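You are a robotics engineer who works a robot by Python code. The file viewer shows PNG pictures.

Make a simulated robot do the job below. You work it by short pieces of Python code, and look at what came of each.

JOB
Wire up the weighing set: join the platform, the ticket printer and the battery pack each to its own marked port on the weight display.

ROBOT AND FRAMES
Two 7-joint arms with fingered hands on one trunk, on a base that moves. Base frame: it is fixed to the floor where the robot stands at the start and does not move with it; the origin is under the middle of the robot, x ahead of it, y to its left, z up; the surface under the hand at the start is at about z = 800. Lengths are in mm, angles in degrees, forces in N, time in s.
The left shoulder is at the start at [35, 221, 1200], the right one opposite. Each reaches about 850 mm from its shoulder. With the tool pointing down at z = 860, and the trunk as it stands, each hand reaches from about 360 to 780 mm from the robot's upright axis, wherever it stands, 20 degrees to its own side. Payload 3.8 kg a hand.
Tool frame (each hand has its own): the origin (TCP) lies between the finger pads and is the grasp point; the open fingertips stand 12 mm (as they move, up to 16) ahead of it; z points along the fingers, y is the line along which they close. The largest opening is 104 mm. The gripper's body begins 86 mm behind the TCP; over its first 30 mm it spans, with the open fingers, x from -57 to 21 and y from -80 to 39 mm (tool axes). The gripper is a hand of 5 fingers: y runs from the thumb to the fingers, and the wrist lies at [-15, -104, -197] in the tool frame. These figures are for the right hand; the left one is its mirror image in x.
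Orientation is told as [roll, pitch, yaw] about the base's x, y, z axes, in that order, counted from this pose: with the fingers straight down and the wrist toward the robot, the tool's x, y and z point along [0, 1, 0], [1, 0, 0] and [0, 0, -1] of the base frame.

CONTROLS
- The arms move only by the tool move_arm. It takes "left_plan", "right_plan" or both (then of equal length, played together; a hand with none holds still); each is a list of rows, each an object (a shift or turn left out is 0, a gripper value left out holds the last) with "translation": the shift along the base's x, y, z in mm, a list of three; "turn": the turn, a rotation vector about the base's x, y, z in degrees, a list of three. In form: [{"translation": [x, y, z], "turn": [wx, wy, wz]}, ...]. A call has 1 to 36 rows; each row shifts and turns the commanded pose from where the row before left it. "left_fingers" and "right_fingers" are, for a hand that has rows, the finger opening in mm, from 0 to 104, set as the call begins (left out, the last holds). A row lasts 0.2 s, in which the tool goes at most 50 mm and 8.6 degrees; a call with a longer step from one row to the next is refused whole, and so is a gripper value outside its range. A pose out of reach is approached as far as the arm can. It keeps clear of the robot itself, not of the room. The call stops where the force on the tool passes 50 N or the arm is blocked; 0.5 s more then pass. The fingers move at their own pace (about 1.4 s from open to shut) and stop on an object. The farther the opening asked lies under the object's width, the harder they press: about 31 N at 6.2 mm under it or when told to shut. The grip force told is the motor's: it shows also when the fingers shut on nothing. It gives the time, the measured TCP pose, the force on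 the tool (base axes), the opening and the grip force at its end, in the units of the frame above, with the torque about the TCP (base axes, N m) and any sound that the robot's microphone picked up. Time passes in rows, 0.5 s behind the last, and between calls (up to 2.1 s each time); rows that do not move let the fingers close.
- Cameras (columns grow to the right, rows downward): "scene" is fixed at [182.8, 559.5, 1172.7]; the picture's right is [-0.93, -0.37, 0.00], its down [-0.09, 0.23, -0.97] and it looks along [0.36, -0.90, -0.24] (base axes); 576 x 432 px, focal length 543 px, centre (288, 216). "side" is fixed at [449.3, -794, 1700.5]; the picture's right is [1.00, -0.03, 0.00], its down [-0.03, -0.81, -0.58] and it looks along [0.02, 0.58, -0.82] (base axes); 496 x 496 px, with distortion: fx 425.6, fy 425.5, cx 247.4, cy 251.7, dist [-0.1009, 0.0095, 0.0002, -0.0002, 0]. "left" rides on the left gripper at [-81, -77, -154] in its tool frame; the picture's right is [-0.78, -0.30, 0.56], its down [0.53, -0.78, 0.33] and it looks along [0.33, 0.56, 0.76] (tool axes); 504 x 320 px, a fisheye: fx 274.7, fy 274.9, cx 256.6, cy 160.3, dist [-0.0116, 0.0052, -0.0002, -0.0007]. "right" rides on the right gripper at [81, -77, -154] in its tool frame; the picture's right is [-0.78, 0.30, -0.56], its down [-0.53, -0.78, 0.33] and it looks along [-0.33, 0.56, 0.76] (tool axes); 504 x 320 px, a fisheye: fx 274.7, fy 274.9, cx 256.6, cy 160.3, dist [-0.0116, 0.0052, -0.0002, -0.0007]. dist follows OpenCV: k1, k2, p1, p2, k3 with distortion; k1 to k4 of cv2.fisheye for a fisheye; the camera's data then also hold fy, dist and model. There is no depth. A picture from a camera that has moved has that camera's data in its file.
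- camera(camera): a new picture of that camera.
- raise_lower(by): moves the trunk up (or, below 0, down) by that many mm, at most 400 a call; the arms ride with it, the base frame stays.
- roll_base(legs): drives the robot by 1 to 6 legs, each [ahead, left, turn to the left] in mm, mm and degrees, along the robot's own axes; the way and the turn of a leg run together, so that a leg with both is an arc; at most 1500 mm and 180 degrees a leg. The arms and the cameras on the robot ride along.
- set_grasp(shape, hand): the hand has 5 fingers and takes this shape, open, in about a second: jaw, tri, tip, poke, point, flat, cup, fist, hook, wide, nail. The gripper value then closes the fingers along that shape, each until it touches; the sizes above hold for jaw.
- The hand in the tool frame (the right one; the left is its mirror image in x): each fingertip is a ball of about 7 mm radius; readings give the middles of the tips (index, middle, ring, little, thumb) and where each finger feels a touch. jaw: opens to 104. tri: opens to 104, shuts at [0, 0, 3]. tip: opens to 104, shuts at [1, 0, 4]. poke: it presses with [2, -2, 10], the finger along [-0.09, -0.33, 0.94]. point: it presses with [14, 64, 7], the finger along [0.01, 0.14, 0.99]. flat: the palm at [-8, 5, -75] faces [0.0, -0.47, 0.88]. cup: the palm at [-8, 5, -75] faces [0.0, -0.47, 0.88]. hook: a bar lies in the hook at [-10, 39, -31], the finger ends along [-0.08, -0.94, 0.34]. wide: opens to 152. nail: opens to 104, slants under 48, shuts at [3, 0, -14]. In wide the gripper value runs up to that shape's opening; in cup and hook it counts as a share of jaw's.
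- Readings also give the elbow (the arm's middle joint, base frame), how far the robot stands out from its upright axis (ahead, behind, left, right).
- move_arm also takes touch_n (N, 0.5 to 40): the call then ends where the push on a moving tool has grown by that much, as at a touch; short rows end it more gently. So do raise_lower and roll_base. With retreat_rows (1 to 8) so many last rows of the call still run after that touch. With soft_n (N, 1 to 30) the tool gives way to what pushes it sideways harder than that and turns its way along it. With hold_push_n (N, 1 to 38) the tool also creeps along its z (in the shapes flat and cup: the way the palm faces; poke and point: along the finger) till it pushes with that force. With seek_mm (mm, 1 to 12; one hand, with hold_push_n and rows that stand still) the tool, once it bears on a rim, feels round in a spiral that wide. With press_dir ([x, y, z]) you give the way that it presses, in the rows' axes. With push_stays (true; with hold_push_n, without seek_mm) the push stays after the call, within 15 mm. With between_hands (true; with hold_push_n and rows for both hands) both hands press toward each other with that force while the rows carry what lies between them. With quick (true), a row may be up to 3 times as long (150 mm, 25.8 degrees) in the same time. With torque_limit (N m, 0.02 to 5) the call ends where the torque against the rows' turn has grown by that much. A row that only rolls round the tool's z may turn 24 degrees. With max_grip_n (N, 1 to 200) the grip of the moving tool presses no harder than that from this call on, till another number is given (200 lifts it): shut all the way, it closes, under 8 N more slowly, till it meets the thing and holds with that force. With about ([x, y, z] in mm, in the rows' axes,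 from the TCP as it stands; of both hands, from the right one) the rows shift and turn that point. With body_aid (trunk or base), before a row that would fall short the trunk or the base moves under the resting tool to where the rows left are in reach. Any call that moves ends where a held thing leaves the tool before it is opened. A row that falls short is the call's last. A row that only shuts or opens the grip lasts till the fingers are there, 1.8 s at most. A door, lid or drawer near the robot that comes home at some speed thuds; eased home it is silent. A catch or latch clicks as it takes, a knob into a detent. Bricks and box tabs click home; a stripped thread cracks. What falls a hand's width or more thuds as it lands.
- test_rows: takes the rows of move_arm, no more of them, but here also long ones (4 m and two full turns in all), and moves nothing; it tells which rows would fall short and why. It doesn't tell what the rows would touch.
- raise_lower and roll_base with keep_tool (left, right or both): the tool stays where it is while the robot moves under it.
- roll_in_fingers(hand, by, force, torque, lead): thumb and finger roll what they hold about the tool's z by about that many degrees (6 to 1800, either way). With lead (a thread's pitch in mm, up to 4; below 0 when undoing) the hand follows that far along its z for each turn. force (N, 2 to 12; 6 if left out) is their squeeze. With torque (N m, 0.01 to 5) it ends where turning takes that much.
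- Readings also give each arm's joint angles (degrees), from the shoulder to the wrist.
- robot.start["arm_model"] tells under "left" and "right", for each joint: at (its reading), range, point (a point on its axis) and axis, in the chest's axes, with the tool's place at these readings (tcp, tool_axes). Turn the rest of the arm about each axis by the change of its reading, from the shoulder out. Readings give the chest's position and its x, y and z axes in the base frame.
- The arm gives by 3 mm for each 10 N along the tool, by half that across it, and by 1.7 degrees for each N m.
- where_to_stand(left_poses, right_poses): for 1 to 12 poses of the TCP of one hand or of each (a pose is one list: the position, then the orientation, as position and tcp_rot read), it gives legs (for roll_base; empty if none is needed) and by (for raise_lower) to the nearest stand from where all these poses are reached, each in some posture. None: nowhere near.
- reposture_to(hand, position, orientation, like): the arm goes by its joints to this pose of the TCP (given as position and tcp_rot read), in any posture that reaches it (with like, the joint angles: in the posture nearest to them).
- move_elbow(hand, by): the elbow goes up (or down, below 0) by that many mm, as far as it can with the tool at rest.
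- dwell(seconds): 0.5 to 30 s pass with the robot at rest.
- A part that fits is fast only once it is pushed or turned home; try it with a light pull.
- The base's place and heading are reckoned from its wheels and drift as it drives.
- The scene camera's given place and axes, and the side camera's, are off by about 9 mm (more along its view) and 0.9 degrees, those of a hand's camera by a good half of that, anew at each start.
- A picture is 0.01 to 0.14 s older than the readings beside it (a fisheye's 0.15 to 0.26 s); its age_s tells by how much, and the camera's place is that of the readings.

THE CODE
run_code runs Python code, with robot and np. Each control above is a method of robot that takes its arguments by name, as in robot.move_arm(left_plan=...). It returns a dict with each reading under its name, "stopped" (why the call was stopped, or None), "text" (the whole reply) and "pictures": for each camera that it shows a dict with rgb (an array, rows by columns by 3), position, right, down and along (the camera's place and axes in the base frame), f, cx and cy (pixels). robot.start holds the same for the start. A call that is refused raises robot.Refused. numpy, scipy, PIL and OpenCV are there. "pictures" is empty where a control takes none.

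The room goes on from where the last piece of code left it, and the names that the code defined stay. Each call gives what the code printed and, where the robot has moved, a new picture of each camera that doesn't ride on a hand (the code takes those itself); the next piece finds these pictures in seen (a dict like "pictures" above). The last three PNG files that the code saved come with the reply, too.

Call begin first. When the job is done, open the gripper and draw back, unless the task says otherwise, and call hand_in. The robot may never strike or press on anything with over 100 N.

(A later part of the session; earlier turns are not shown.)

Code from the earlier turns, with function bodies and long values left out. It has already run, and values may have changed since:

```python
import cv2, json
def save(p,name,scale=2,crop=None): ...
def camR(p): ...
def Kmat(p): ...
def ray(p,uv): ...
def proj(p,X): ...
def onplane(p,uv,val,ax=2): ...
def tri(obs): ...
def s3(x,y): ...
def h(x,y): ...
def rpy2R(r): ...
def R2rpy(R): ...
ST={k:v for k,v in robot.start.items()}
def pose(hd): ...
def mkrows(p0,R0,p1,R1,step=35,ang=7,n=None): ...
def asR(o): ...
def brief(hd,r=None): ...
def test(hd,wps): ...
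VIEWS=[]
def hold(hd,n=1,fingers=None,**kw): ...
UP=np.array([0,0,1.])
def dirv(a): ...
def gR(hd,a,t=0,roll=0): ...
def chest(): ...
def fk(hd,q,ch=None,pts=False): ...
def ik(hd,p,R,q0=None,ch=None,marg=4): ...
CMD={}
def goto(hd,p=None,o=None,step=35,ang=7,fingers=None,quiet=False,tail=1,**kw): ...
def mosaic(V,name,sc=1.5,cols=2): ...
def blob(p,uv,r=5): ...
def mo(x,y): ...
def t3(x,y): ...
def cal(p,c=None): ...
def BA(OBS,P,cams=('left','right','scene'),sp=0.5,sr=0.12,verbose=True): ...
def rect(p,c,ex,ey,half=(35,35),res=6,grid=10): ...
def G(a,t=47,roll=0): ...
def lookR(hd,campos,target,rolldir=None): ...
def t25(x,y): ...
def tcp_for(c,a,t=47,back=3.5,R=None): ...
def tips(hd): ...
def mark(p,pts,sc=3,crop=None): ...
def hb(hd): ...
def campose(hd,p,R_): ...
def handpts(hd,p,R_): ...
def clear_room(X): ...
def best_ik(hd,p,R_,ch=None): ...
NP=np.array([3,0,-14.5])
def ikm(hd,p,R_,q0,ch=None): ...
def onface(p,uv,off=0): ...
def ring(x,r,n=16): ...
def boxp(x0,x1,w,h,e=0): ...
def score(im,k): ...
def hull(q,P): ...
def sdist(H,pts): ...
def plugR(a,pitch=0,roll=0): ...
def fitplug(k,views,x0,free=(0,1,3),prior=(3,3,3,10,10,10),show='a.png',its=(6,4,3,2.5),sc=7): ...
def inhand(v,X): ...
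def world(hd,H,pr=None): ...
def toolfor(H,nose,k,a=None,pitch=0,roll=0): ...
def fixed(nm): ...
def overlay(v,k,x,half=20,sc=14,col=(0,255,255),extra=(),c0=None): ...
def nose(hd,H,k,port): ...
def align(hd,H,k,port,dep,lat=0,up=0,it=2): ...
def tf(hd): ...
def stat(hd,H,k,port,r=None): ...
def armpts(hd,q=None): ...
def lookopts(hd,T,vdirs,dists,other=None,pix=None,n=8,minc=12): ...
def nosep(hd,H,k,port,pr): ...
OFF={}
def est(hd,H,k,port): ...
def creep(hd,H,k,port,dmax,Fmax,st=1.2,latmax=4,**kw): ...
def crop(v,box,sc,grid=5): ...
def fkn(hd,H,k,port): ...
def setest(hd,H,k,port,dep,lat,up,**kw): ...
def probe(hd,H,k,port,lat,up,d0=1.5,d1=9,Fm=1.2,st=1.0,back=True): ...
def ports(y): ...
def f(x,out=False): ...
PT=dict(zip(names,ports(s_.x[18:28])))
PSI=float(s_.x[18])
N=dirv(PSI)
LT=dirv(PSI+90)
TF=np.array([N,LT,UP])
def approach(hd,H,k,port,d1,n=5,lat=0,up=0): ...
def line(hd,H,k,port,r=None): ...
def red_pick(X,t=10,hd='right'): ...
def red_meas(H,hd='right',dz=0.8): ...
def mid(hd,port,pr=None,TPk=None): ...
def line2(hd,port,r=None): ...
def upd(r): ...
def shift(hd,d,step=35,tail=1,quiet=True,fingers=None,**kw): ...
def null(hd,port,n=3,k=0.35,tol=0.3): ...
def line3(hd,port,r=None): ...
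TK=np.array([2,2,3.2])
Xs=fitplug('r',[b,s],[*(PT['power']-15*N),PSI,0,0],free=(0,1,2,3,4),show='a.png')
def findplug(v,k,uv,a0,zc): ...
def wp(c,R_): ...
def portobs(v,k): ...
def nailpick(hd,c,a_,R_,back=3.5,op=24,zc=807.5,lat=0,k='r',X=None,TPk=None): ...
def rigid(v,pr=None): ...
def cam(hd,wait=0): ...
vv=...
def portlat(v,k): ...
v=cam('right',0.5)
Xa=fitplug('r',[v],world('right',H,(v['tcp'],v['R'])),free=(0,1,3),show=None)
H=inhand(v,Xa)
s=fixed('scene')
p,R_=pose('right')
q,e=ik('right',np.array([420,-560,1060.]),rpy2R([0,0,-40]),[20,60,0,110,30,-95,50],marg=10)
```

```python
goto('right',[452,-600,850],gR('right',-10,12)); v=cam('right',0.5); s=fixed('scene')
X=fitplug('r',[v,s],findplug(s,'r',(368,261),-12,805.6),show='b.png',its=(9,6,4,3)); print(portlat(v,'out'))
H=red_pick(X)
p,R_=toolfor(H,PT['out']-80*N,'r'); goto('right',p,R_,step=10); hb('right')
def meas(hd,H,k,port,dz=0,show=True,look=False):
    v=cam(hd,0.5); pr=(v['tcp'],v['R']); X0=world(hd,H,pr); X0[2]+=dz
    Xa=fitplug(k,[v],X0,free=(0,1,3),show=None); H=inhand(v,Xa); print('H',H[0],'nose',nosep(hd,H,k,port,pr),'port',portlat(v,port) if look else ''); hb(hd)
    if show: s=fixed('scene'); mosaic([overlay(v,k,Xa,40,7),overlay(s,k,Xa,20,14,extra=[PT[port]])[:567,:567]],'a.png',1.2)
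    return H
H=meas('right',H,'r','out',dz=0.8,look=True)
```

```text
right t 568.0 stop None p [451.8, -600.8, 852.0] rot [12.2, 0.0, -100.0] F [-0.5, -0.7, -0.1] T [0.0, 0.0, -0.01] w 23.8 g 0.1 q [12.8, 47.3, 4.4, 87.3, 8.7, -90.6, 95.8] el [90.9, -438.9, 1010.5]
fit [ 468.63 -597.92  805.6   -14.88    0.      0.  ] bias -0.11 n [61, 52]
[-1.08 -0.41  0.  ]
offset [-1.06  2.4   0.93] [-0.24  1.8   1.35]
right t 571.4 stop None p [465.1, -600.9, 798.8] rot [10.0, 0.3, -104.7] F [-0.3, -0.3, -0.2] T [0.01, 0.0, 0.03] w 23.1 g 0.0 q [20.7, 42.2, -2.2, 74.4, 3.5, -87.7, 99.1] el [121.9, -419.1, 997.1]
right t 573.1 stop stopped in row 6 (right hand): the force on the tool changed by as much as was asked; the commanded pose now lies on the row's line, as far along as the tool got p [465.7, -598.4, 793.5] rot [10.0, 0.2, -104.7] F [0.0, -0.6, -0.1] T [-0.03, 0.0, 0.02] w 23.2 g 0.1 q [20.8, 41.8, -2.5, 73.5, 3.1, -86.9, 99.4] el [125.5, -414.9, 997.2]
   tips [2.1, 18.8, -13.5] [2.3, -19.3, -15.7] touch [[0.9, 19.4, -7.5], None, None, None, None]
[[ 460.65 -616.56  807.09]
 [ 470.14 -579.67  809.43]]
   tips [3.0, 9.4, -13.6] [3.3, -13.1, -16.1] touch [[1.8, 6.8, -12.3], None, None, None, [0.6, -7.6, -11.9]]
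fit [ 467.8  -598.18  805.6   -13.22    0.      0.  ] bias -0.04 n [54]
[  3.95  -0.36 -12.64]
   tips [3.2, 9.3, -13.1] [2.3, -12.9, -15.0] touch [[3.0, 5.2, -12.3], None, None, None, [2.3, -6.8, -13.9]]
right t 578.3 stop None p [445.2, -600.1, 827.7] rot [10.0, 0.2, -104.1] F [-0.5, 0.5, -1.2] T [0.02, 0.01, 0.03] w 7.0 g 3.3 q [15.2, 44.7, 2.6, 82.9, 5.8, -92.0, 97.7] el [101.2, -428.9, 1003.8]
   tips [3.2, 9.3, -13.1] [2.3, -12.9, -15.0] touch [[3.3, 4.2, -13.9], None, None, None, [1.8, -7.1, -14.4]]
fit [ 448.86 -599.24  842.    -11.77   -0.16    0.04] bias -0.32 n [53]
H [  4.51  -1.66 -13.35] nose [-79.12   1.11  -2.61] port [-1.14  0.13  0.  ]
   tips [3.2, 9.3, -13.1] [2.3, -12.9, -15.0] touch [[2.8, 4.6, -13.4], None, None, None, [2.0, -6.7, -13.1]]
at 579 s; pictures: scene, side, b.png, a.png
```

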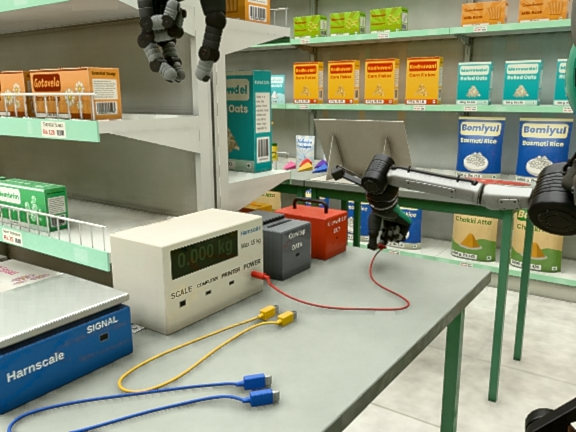

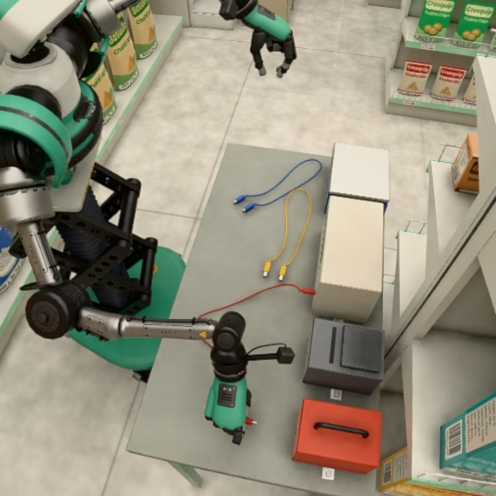

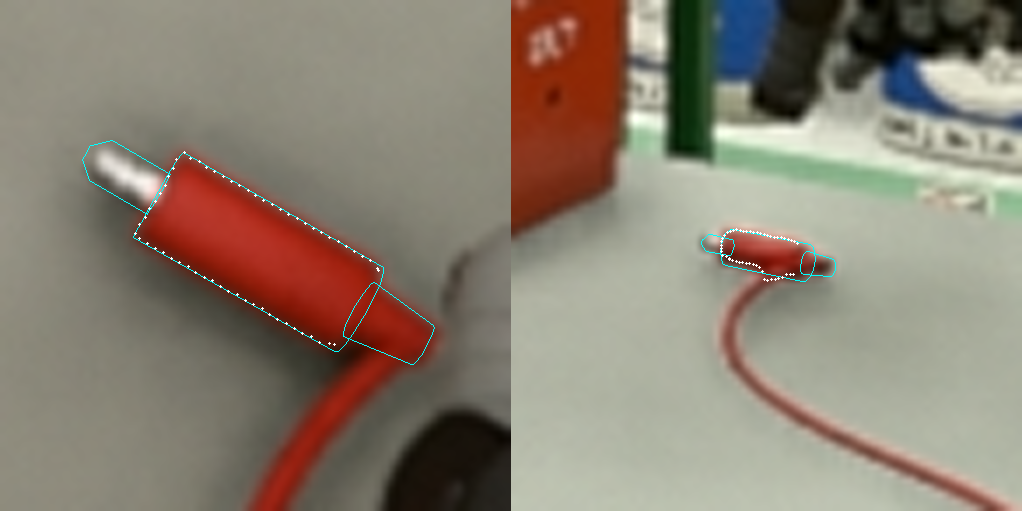

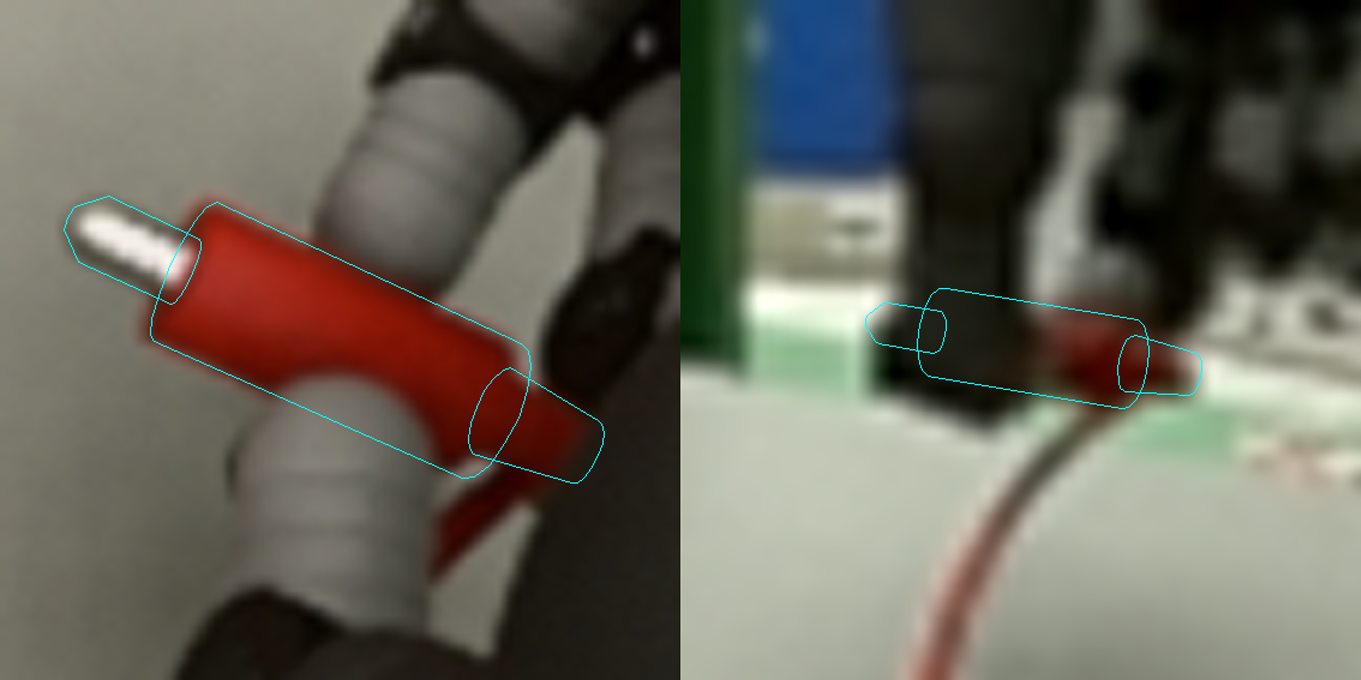

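```python
OFF['right']=np.zeros(3)
approach('right',H,'r','out',-30,n=4); H=meas('right',H,'r','out')
approach('right',H,'r','out',-6,n=4)
for dpt in(-3,-1.5,0,1.5,3):
    r=setest('right',H,'r','out',dpt,0.1,0,tail=2); line('right',H,'r','out',r)
    if tf('right')[0]<-3: break
d=fixed('side'); s=fixed('scene'); mosaic([overlay(s,None,X,20,12,c0=PT['out'],extra=[PT['out']]),cv2.resize(crop(d,(270,410,311,451),12),(492,492))],'b.png',1)
```

```text
reading-cmd [ 0.17  0.01 -3.81] [0.62 0.83 0.45] fk-cmd [ 0.22 -1.   -3.17] [0.28 0.3  0.37]
est [-29.8    1.12  -2.69]
fit [ 496.84 -611.    844.47  -12.11   -0.12    0.05] bias -0.34 n [52]
H [  4.45  -1.72 -13.36] nose [-29.73  -0.06  -0.12] port 
   tips [3.2, 9.3, -13.1] [2.3, -12.9, -15.0] touch [[3.7, 5.2, -13.6], None, None, None, [1.7, -7.5, -14.2]]
reading-cmd [ 1.17 -0.62 -2.89] [0.64 1.27 0.17] fk-cmd [ 1.1  -0.78 -2.35] [0.58 1.04 0.65]
est [-5.06 -0.28  0.87]
  fk [-2.18 -0.18 -0.47] F [-0.02  0.05 -0.02] w 6.7 g 3.5 i [4.2, 9.5, -13.6] [3.4, 4.1, -13.0] t [2.1, -13.9, -13.7] [1.5, -8.4, -12.6]  
  fk [-1.56 -0.24 -0.65] F [-0.05  0.45 -0.63] w 6.3 g 3.7 i [4.2, 9.5, -13.6] [3.7, 4.4, -12.8] t [3.9, -14.5, -14.9] [3.2, -8.0, -13.1]  
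  fk [-0.59 -1.85 -0.27] F [ 0.13  0.45 -0.61] w 6.4 g 3.8 i [4.2, 9.5, -13.6] [3.1, 4.0, -13.0] t [3.9, -14.5, -14.9] [3.2, -8.1, -14.4]  
  fk [ 0.57 -0.92 -0.38] F [-2.57 -0.06  0.17] w 6.5 g 8.2 i [4.2, 9.5, -13.6] [2.9, 4.1, -13.2] t [1.8, -12.5, -14.6] [2.2, -8.2, -14.3]  
  fk [ 1.76 -0.62 -0.05] F [-2.23  0.07  0.53] w 6.3 g 8.5 i [4.3, 9.0, -13.7] [2.7, 4.1, -13.3] t [1.8, -12.5, -14.6] [1.9, -8.0, -14.1]
at 591 s; pictures: scene, side, a.png, b.png
```

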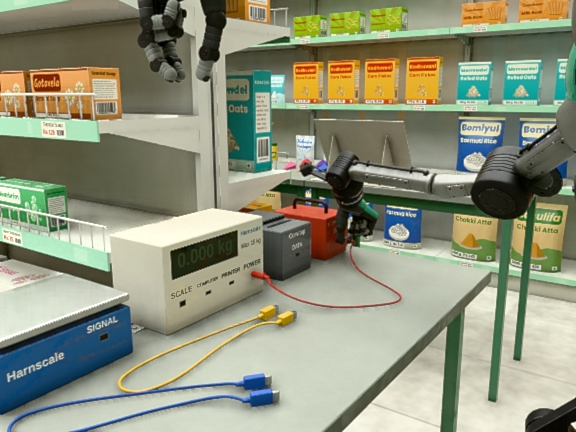

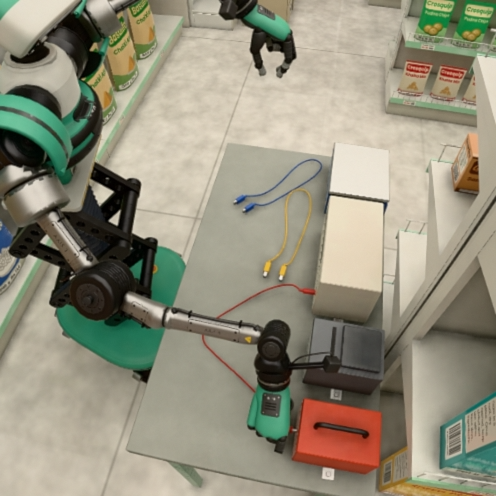

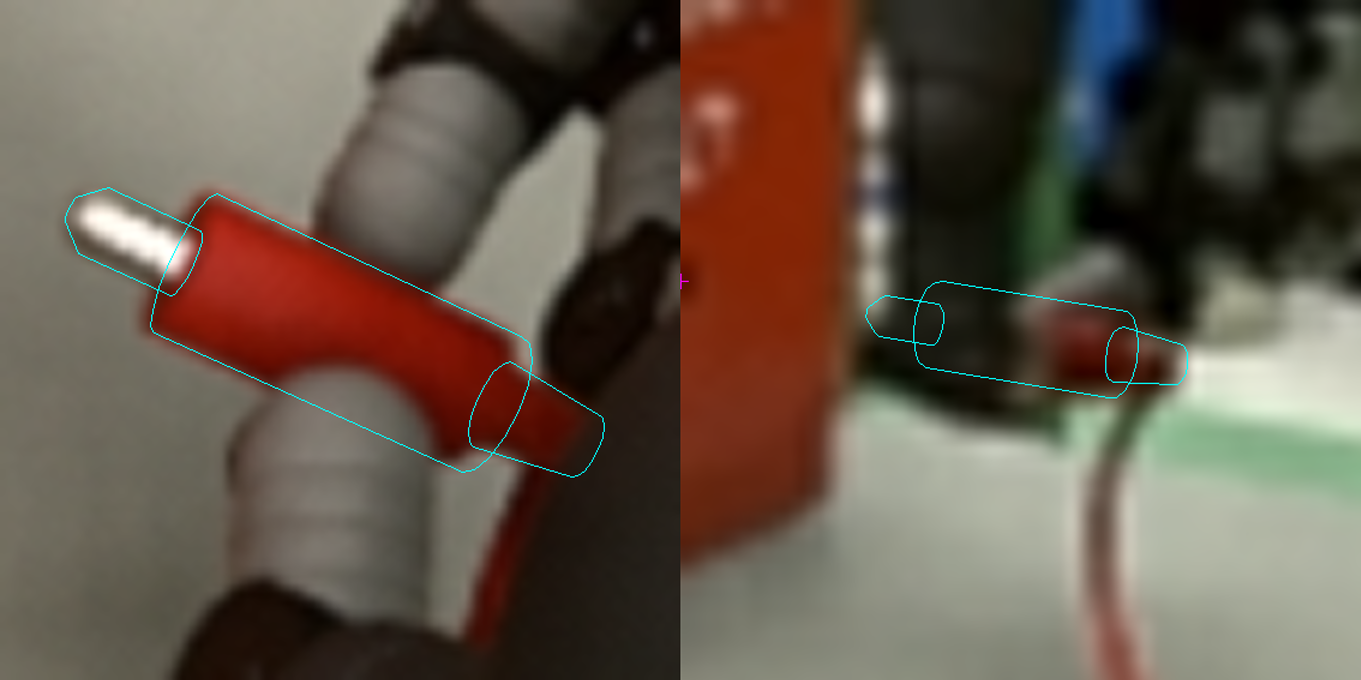

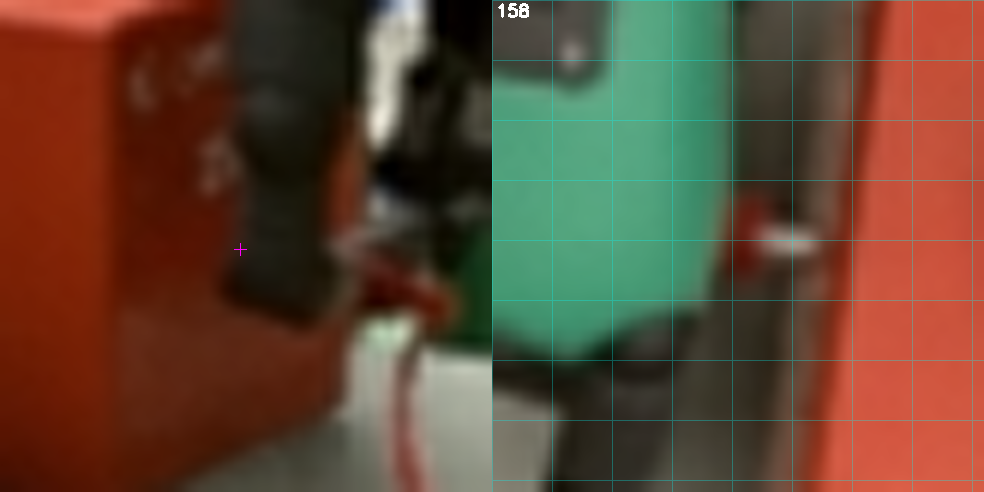

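```python
for dpt in(5,7,9,11,13):
    r=setest('right',H,'r','out',dpt,0.1,0.2,tail=2,max_grip_n=17,step=1.5); line('right',H,'r','out',r)
    if r['stopped'] or tf('right')[0]<-12: break
d=fixed('side'); s=fixed('scene'); mosaic([overlay(s,None,X,20,12,c0=PT['out'],extra=[PT['out']]),cv2.resize(crop(d,(270,410,311,451),12),(492,492))],'b.png',1)
```

```text
fk [ 1.95 -0.65 -1.06] F [-4.99 -1.5   0.03] w 5.1 g 16.8 i [5.4, 9.7, -13.3] [5.1, 4.9, -13.0] t [1.9, -12.9, -15.8] [1.8, -7.6, -13.9]  
  fk [ 2.27 -0.57 -1.76] F [-7.27 -1.56  0.18] w 4.9 g 17.2 i [5.4, 9.7, -13.3] [5.0, 5.5, -13.3] t [1.9, -12.9, -15.8] [1.8, -7.4, -13.7]  
  fk [ 3.21 -1.37 -0.08] F [-9.89 -1.67 -0.14] w 4.9 g 17.6 i [5.4, 9.7, -13.3] [4.8, 4.3, -13.5] t [1.9, -12.9, -15.8] [1.2, -7.5, -14.1]  
  fk [ 3.81 -1.48 -0.44] F [-14.44  -1.02   0.35] w 4.9 g 16.1 i [5.4, 9.7, -13.3] [4.9, 5.4, -13.0] t [1.9, -12.9, -15.8] [1.2, -7.4, -13.9]
at 595 s; pictures: scene, side, b.png
```

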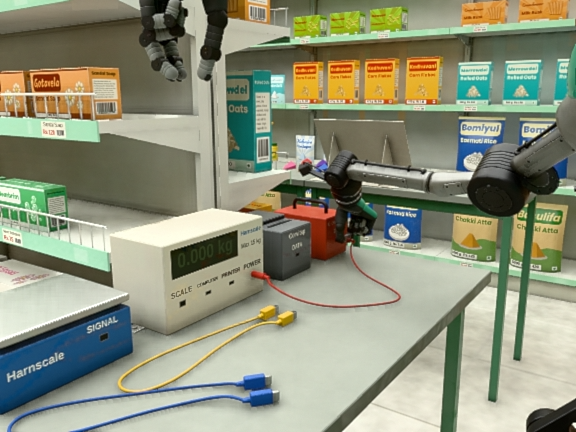

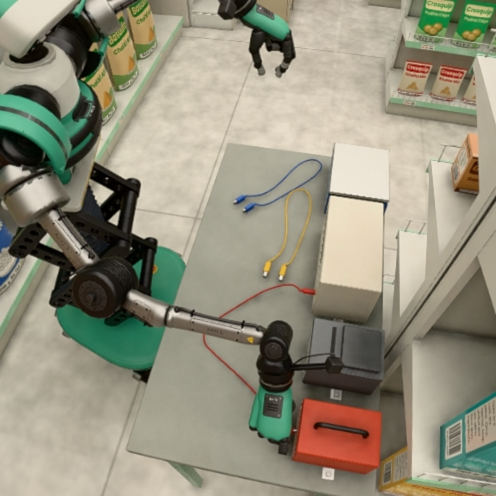

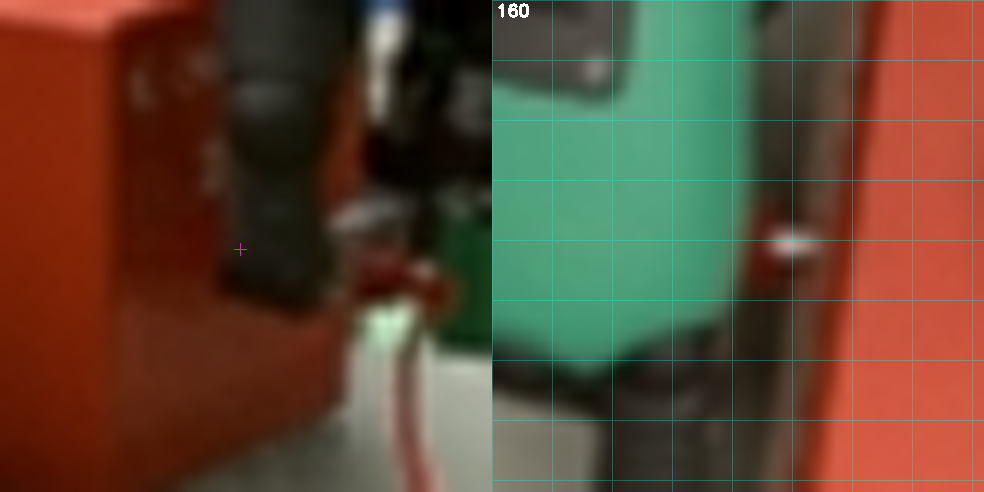

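```python
for dl,du in((1.3,0),(0,1),(-2.4,0),(0,-1.8),(1.5,0.8)):
    r=shift('right',dl*LT+du*UP,tail=2); line('right',H,'r','out',r)
    if r['stopped'] or ST['right_grasp_force']<8: break
d=fixed('side'); s=fixed('scene'); mosaic([overlay(s,None,X,20,12,c0=PT['out'],extra=[PT['out']]),cv2.resize(crop(d,(270,410,311,451),12),(492,492))],'b.png',1)
```

```text
fk [5.13 0.31 0.37] F [-13.22  -1.06   0.5 ] w 5.0 g 17.2 i [5.4, 9.7, -13.3] [4.4, 5.1, -13.4] t [3.4, -12.2, -15.6] [3.0, -7.2, -14.3]  
  fk [5.01 0.16 0.25] F [-12.57  -0.96   0.58] w 5.0 g 16.9 i [5.4, 9.7, -13.3] [4.7, 5.4, -13.5] t [3.4, -12.2, -15.6] [2.6, -6.5, -13.5]  
  fk [ 5.74 -0.29  0.43] F [-13.65   1.32   0.34] w 4.8 g 17.1 i [5.3, 8.3, -13.8] [3.5, 4.1, -13.6] t [3.4, -12.2, -15.6] [3.5, -8.2, -14.8]  
  fk [ 5.51 -0.97  0.36] F [-12.02   1.94   1.58] w 5.4 g 17.3 i [5.3, 8.3, -13.8] [3.8, 4.6, -14.4] t [3.4, -12.2, -15.6] [3.0, -8.2, -14.2]  
  fk [6.28 0.15 0.55] F [-10.78   0.65   0.69] w 5.5 g 16.7 i [5.3, 8.3, -13.8] [3.3, 4.5, -13.4] t [3.4, -12.2, -15.6] [3.2, -7.5, -13.5]
at 598 s; pictures: scene, side, b.png
```

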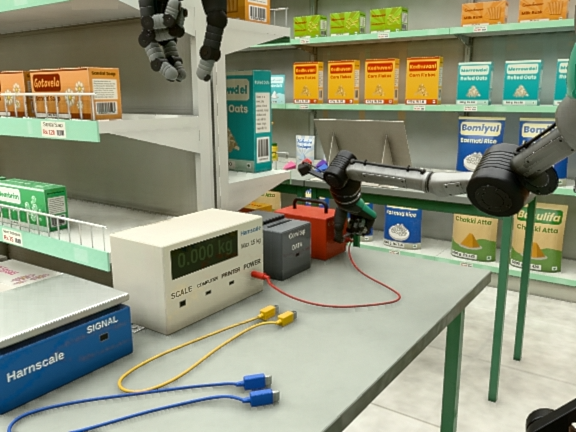

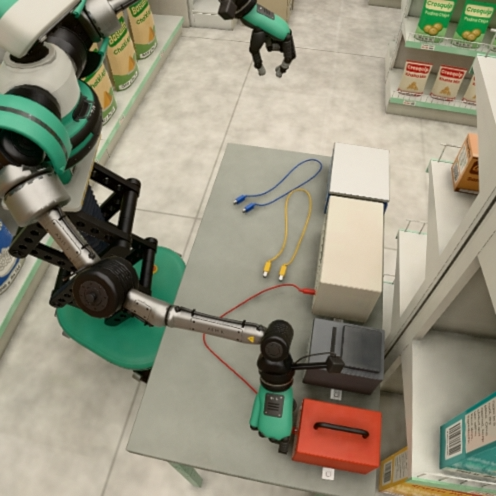

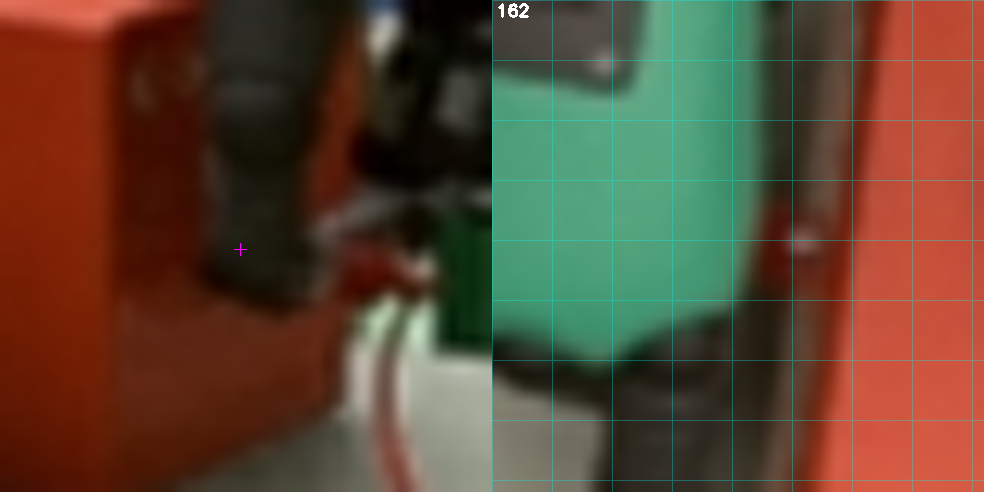

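```python
def wiggle(hd,H,k,port,Ft=13,n=15,amp=1.0,dstop=99):
    pat=[(1,0),(0,1),(-1,0),(0,-1)]; cur=np.zeros(2); snapped=False
    for i in range(n):
        F=tf(hd); t=np.array(pat[i%4])*amp; d=t-cur; cur=t
        r=shift(hd,d[0]*LT+d[1]*UP+np.clip((Ft+F[0])*0.4,-1,1.5)*N,tail=2); line(hd,H,k,port,r)
        if 'snap' in r['text'] or 'click' in r['text']: snapped=True
        if snapped or r['stopped'] or ST[hd+'_grasp_force']<6 or np.abs(tf(hd)[1:]).max()>5 or fkn(hd,H,k,port)[0]>dstop: break
    shift(hd,-cur[0]*LT-cur[1]*UP,tail=2); line(hd,H,k,port); return snapped
print(wiggle('right',H,'r','out',n=12,dstop=12))
d=fixed('side'); s=fixed('scene'); mosaic([overlay(s,None,X,20,12,c0=PT['out'],extra=[PT['out']]),cv2.resize(crop(d,(270,410,311,451),12),(492,492))],'b.png',1)
```

```text
fk [ 6.51 -0.04  0.32] F [-10.89  -0.29   0.94] w 5.5 g 17.2 i [5.3, 8.3, -13.8] [3.7, 3.5, -13.1] t [3.4, -12.2, -15.6] [3.2, -7.2, -14.5]  
   >> heard: snap
  fk [8.55 0.17 0.73] F [-10.41   0.84   0.34] w 5.3 g 16.9 i [5.3, 8.3, -13.8] [3.7, 4.0, -13.3] t [3.4, -12.2, -15.6] [4.5, -8.2, -13.8]  ['heard: snap']
  fk [9.1  0.15 0.69] F [-10.35   0.53   1.21] w 5.3 g 17.2 i [5.3, 8.3, -13.8] [3.8, 4.5, -12.9] t [3.4, -12.2, -15.6] [4.1, -7.8, -13.9]  
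True
at 600 s; pictures: scene, side, b.png
```

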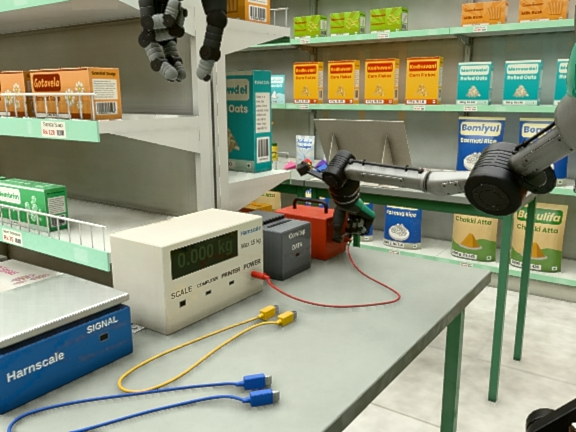

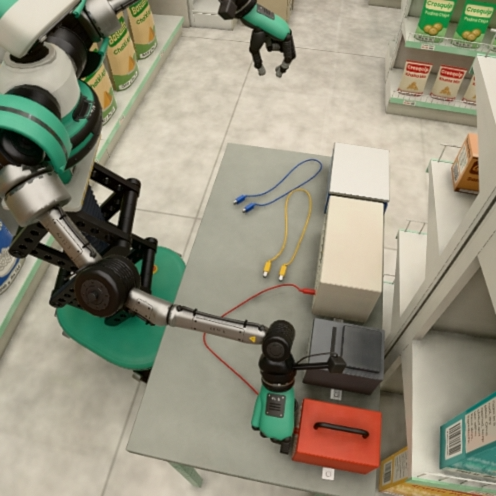

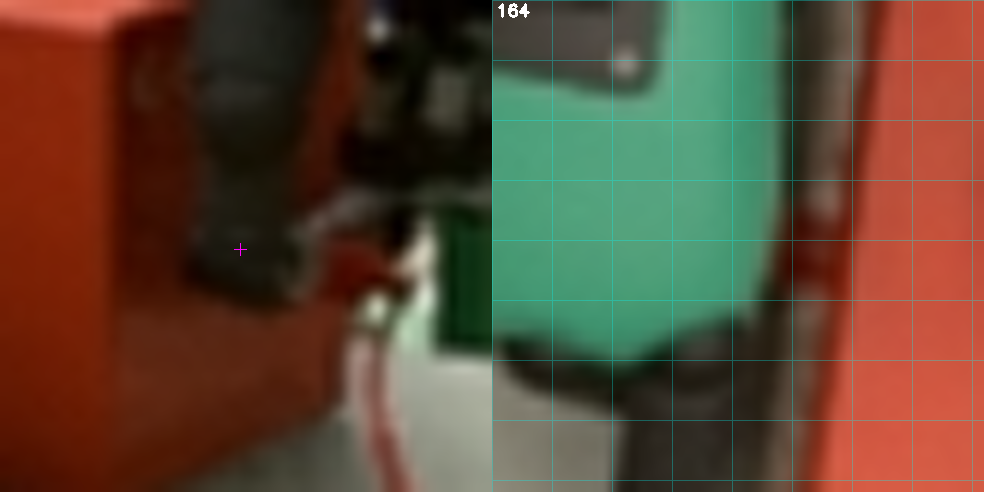

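```python
def finish(hd,H,k,port,op=24):
    r=shift(hd,1.5*N,tail=2); line(hd,H,k,port,r)
    for i in range(8):
        F=tf(hd); r=shift(hd,-np.clip((2.8-F[0])*0.4,0.4,3)*N+np.clip(.25*F[1],-.6,.6)*LT+np.clip(.25*F[2],-.6,.6)*UP,tail=2); line(hd,H,k,port,r)
        if tf(hd)[0]>1.8: break
    shift(hd,1.0*N,tail=1); r=hold(hd,4,op); line(hd,H,k,port,r)
    shift(hd,28*UP-6*N,step=7,touch_n=3); shift(hd,-50*N+10*UP,step=15)
finish('right',H,'r','out')
v=cam('right',0.5); s=fixed('scene'); save(v,'a.png',2.5); save(s,'b.png',5,(150,190,420,340))
```

```text
fk [9.54 0.05 1.06] F [-12.33   1.62   0.9 ] w 5.3 g 16.8 i [5.3, 8.3, -13.8] [4.1, 4.0, -13.3] t [3.4, -12.2, -15.6] [4.6, -7.8, -13.7]  
  fk [7.5  0.67 0.85] F [-6.87 -0.99  0.99] w 5.5 g 16.3 i [5.3, 8.3, -13.8] [5.1, 3.9, -12.9] t [3.8, -12.3, -15.9] [3.9, -8.1, -13.9]  
  fk [6.49 0.34 0.87] F [-2.23 -1.25  1.5 ] w 5.5 g 16.8 i [5.3, 8.3, -13.8] [4.6, 4.4, -13.4] t [4.5, -11.9, -16.0] [4.8, -8.2, -14.6]  
  fk [7.56 2.51 0.96] F [ 2.54 -0.17  1.94] w 5.5 g 17.2 i [4.4, 7.5, -14.1] [3.2, 3.8, -12.8] t [5.8, -12.4, -15.8] [5.5, -8.1, -14.1]  
  fk [7.41 0.81 1.24] F [0.59 0.57 0.35] w 24.0 g 0.0 i [1.3, 19.6, -13.4] None t [2.2, -19.4, -14.9] None
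at 609 s; pictures: scene, side, a.png, b.png
```

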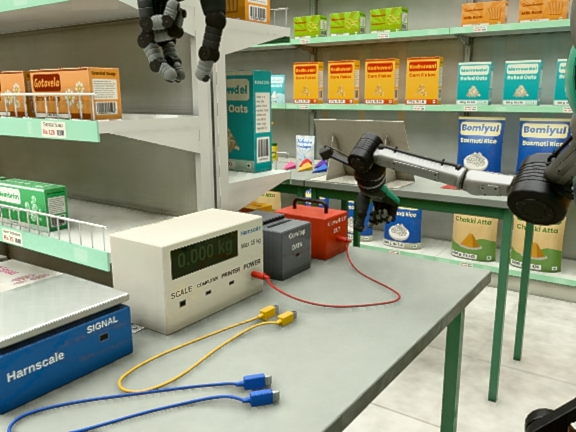

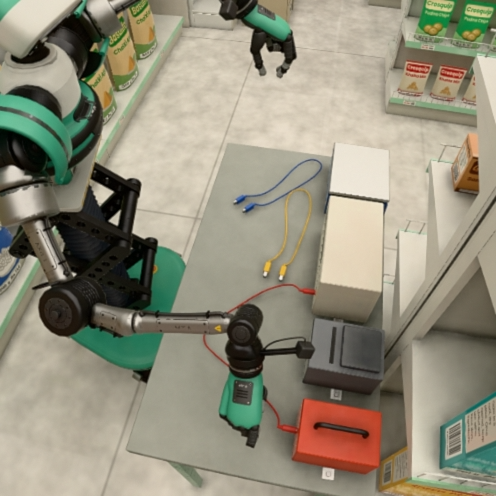

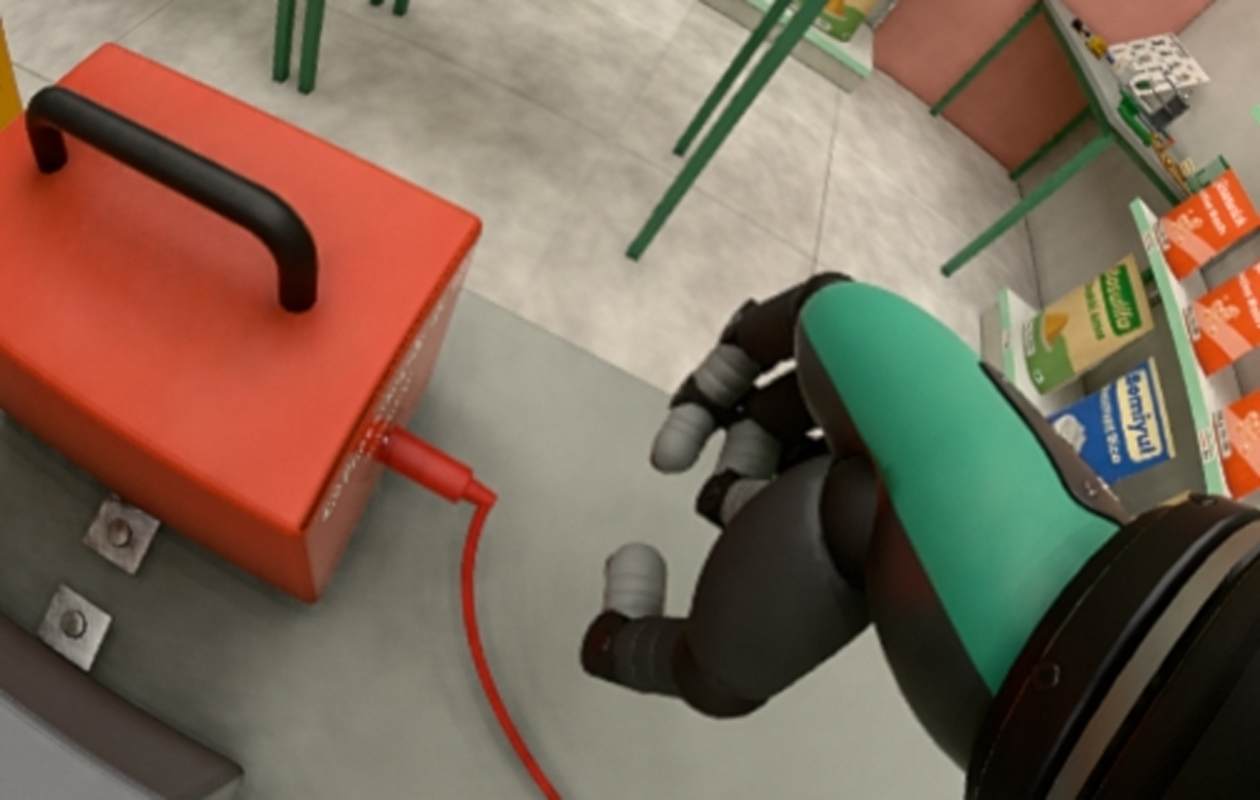

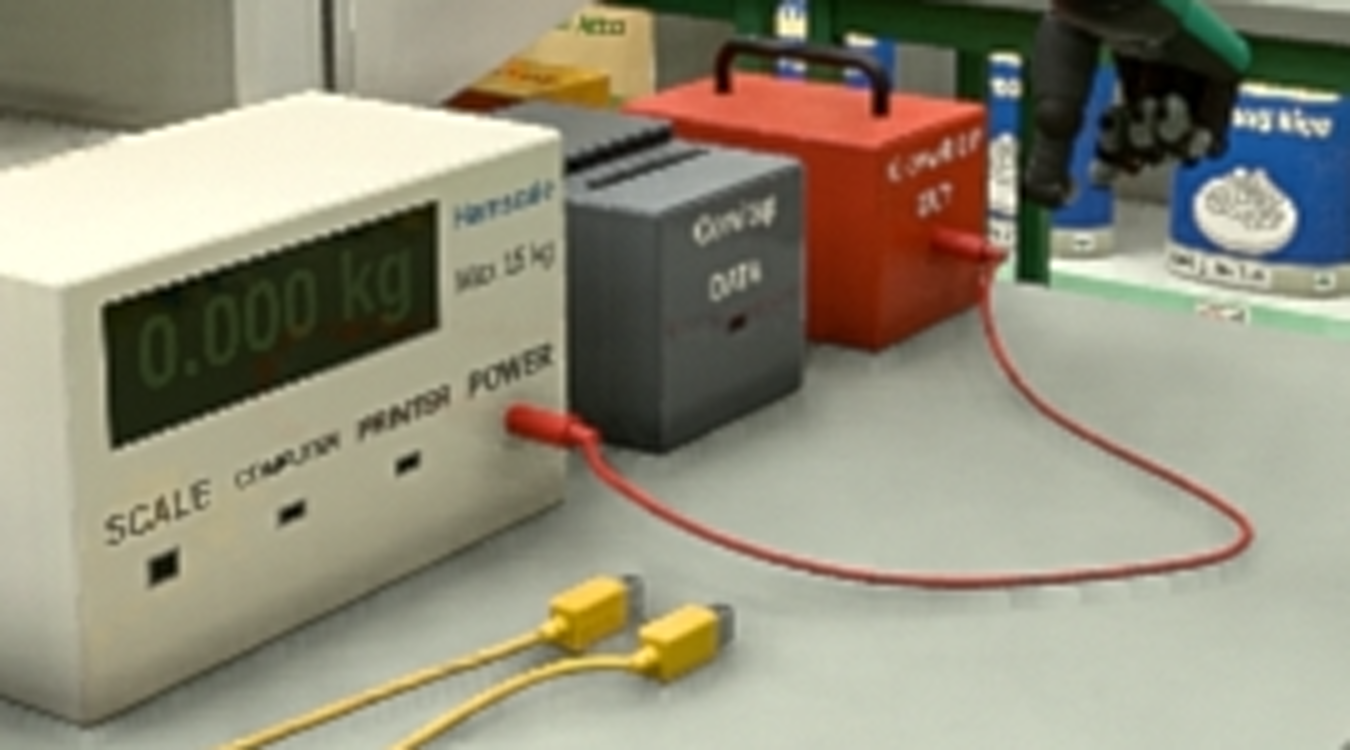

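```python
goto('right',[480,-630,875],gR('right',-5,25)); v=cam('right',0.5)
mosaic([overlay(VIEWS[-3],None,X,30,10,c0=PT['out']-10*N),overlay(v,'r',np.r_[PT['out']-15*N,PSI,0,0],30,10,c0=PT['out']-10*N)],'a.png',1.2)
```

```text
right t 610.1 stop None p [481.6, -629.2, 871.3] rot [25.0, -0.1, -95.0] F [0.7, 0.5, 1.0] T [0.03, -0.01, 0.0] w 24.0 g 0.0 q [8.4, 46.9, 11.9, 87.3, 9.3, -75.1, 94.8] el [77.4, -441.1, 1007.4]
at 611 s; pictures: scene, side, a.png
```

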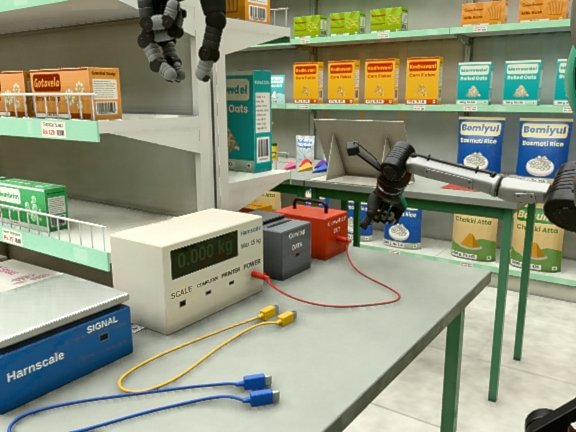

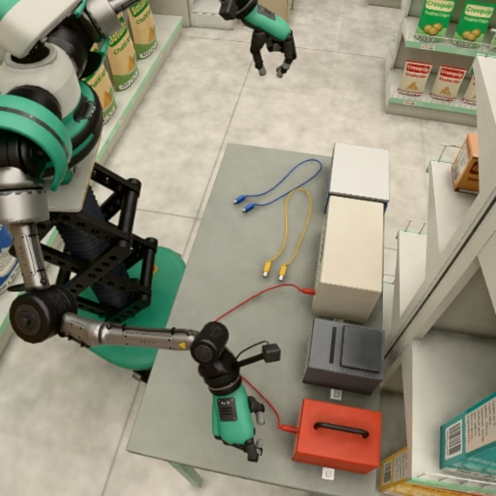

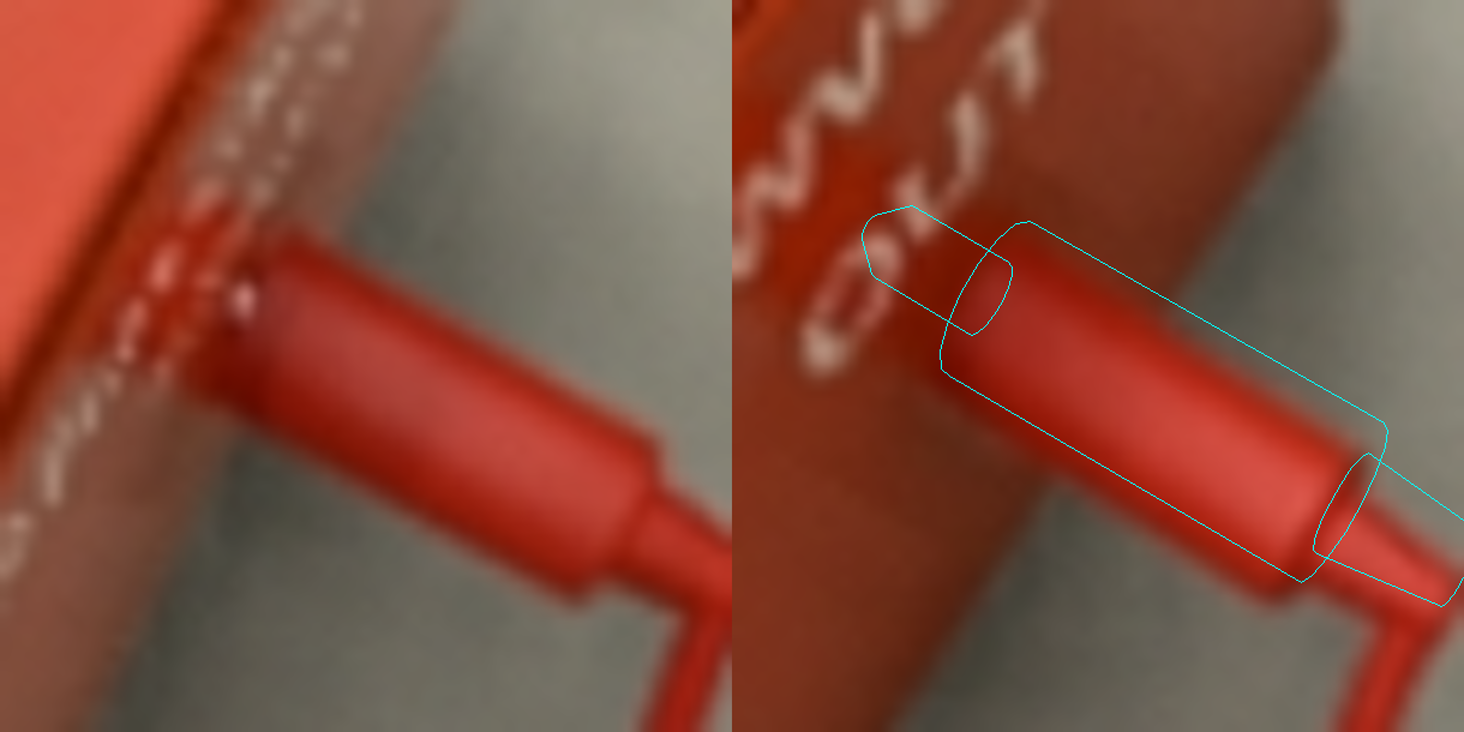

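```python
goto('right',[450,-605,890],gR('right',PSI-5,35)); upd(robot.set_grasp(shape='poke',hand='right')); CMD['right']=None
Rk=gR('right',PSI-17,55); print('finger dir',TF@Rk@np.array([-.09,-.33,.94]))
M=PT['out']-(1+28+9+6.75+14)*N
goto('right',M+20*UP-Rk@TK,Rk); goto('right',M-Rk@TK,Rk,step=8,touch_n=3)
a=cam('right',0.5); s=fixed('scene'); tipc=a['tcp']+a['R']@np.array(ST['right_fingertips'][0]); print(TF@(tipc-PT['out']))
be=PT['out']-38*N
mosaic([overlay(a,None,Xs,40,7,extra=[be,tipc,PT['out']],c0=be),overlay(s,None,Xs,20,14,extra=[be,tipc],c0=be)[:567,:567]],'a.png',1.2)
```

```text
right t 611.7 stop None p [449.5, -605.4, 885.0] rot [35.1, -0.3, -107.6] F [-0.2, -0.2, 0.1] T [0.03, 0.0, -0.02] w 24.0 g 0.0 q [-1.1, 40.5, 17.0, 101.4, -2.3, -80.9, 112.5] el [41.0, -415.5, 980.5]
finger dir [ 0.78  0.11 -0.61]
right t 614.6 stop None p [491.4, -605.1, 864.6] rot [55.0, 0.0, -119.7] F [0.0, 0.1, -0.3] T [0.0, -0.02, 0.0] w 0.0 g 0.2 q [6.2, 31.5, 8.4, 91.2, -27.3, -72.0, 139.6] el [70.9, -377.3, 955.3]
right t 615.8 stop None p [491.2, -605.6, 845.7] rot [55.0, 0.0, -119.6] F [-0.1, -0.7, 0.0] T [0.02, 0.01, -0.02] w 0.0 g 0.0 q [6.3, 30.6, 7.7, 88.1, -28.9, -69.5, 141.6] el [69.3, -373.1, 950.8]
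[-57.45   1.7    0.68]
at 616 s; pictures: scene, side, a.png
```

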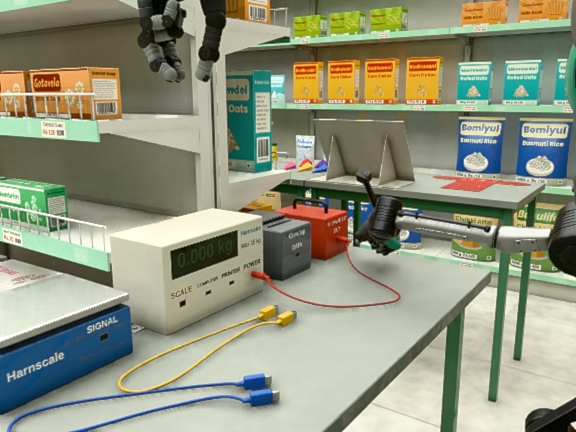

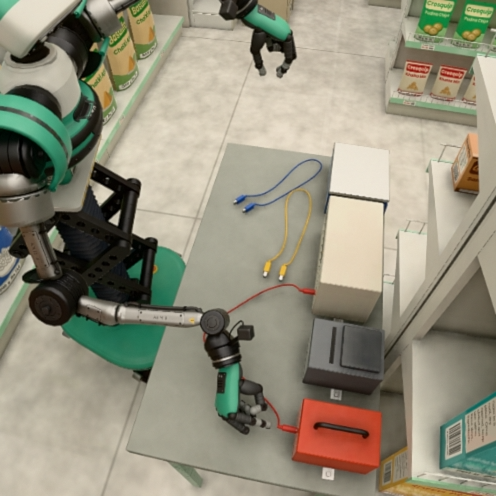

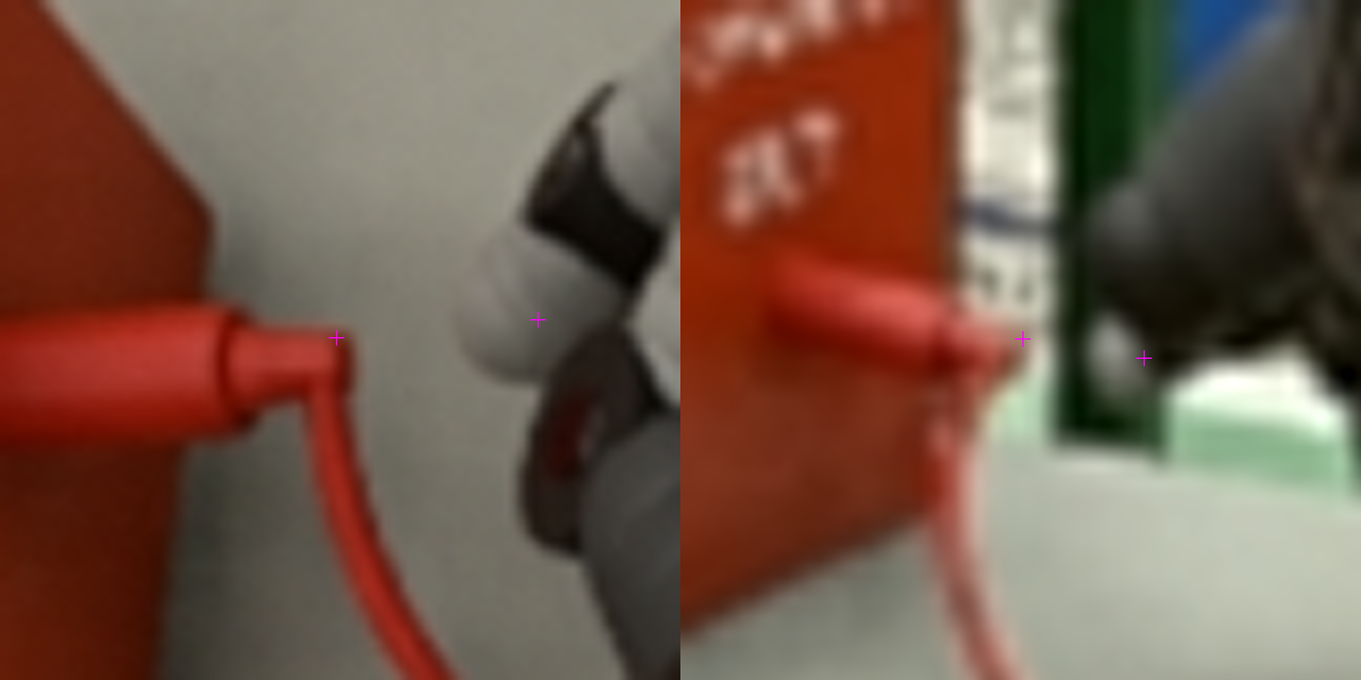

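```python
shift('right',7*N-1.6*UP,step=4,tail=2); line3('right','out')
for i in range(16):
    r=shift('right',1.5*N,tail=2); line3('right','out',r); F=tf('right')
    if r['stopped'] or F[0]<-13 or np.abs(F[1:]).max()>3.5: break
a=cam('right')
shift('right',-25*N,step=6,tail=0); shift('right',-10*N+35*UP,step=15)
goto('right',VIEWS[-6]['tcp'] if False else [470,-608,868],gR('right',PSI-1.5,10)); v=cam('right',0.5)
mosaic([overlay(a,None,Xs,40,7,c0=be),overlay(v,None,X,28,10,c0=PT['out']-10*N)[:567,:567]],'a.png',1.2)
```

```text
tip [-51.     0.34   1.  ] F [-0.01  0.12 -0.24] i [1.1, 0.1, 3.5] None 
  tip [-48.89   0.19   1.47] F [ 0.48  0.06 -0.59] i [1.1, 0.1, 3.5] None 
  tip [-48.13  -0.74   0.63] F [-0.25  0.04  0.13] i [1.1, 0.1, 3.5] None 
  tip [-46.87   0.24   0.64] F [-0.18 -0.09 -0.35] i [1.1, 0.1, 3.5] None 
  tip [-45.47   0.01   0.55] F [-0.72 -0.08 -0.22] i [2.2, 0.9, 4.1] [5.7, -1.0, 6.7] 
  tip [-44.99   0.06   0.44] F [-2.83  0.46  0.  ] i [1.8, 0.0, 2.8] [5.9, -0.9, 6.9] 
  tip [-44.6    0.54   0.6 ] F [-5.34  0.37  0.33] i [1.9, 1.0, 3.9] [5.4, 1.3, 7.3] 
  tip [-44.36   1.26   0.62] F [-7.64 -0.57  0.32] i [1.9, -0.3, 2.7] [5.1, -2.0, 5.9] 
  tip [-44.15   1.     0.66] F [-9.66 -0.29  1.03] i [1.7, -0.6, 3.3] [4.7, -1.9, 6.4] 
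  tip [-45.01   0.87   1.18] F [-13.39  -0.73   0.55] i [3.1, -2.5, 1.5] [4.9, -3.3, 5.7] 
right t 629.2 stop None p [469.4, -607.4, 870.2] rot [10.1, 0.4, -104.2] F [-0.3, -0.5, 0.1] T [0.01, -0.01, 0.02] w 0.0 g 0.0 q [23.7, 43.4, 3.2, 80.0, 2.9, -95.4, 91.9] el [130.8, -419.9, 1007.0]
at 630 s; pictures: scene, side, a.png
```

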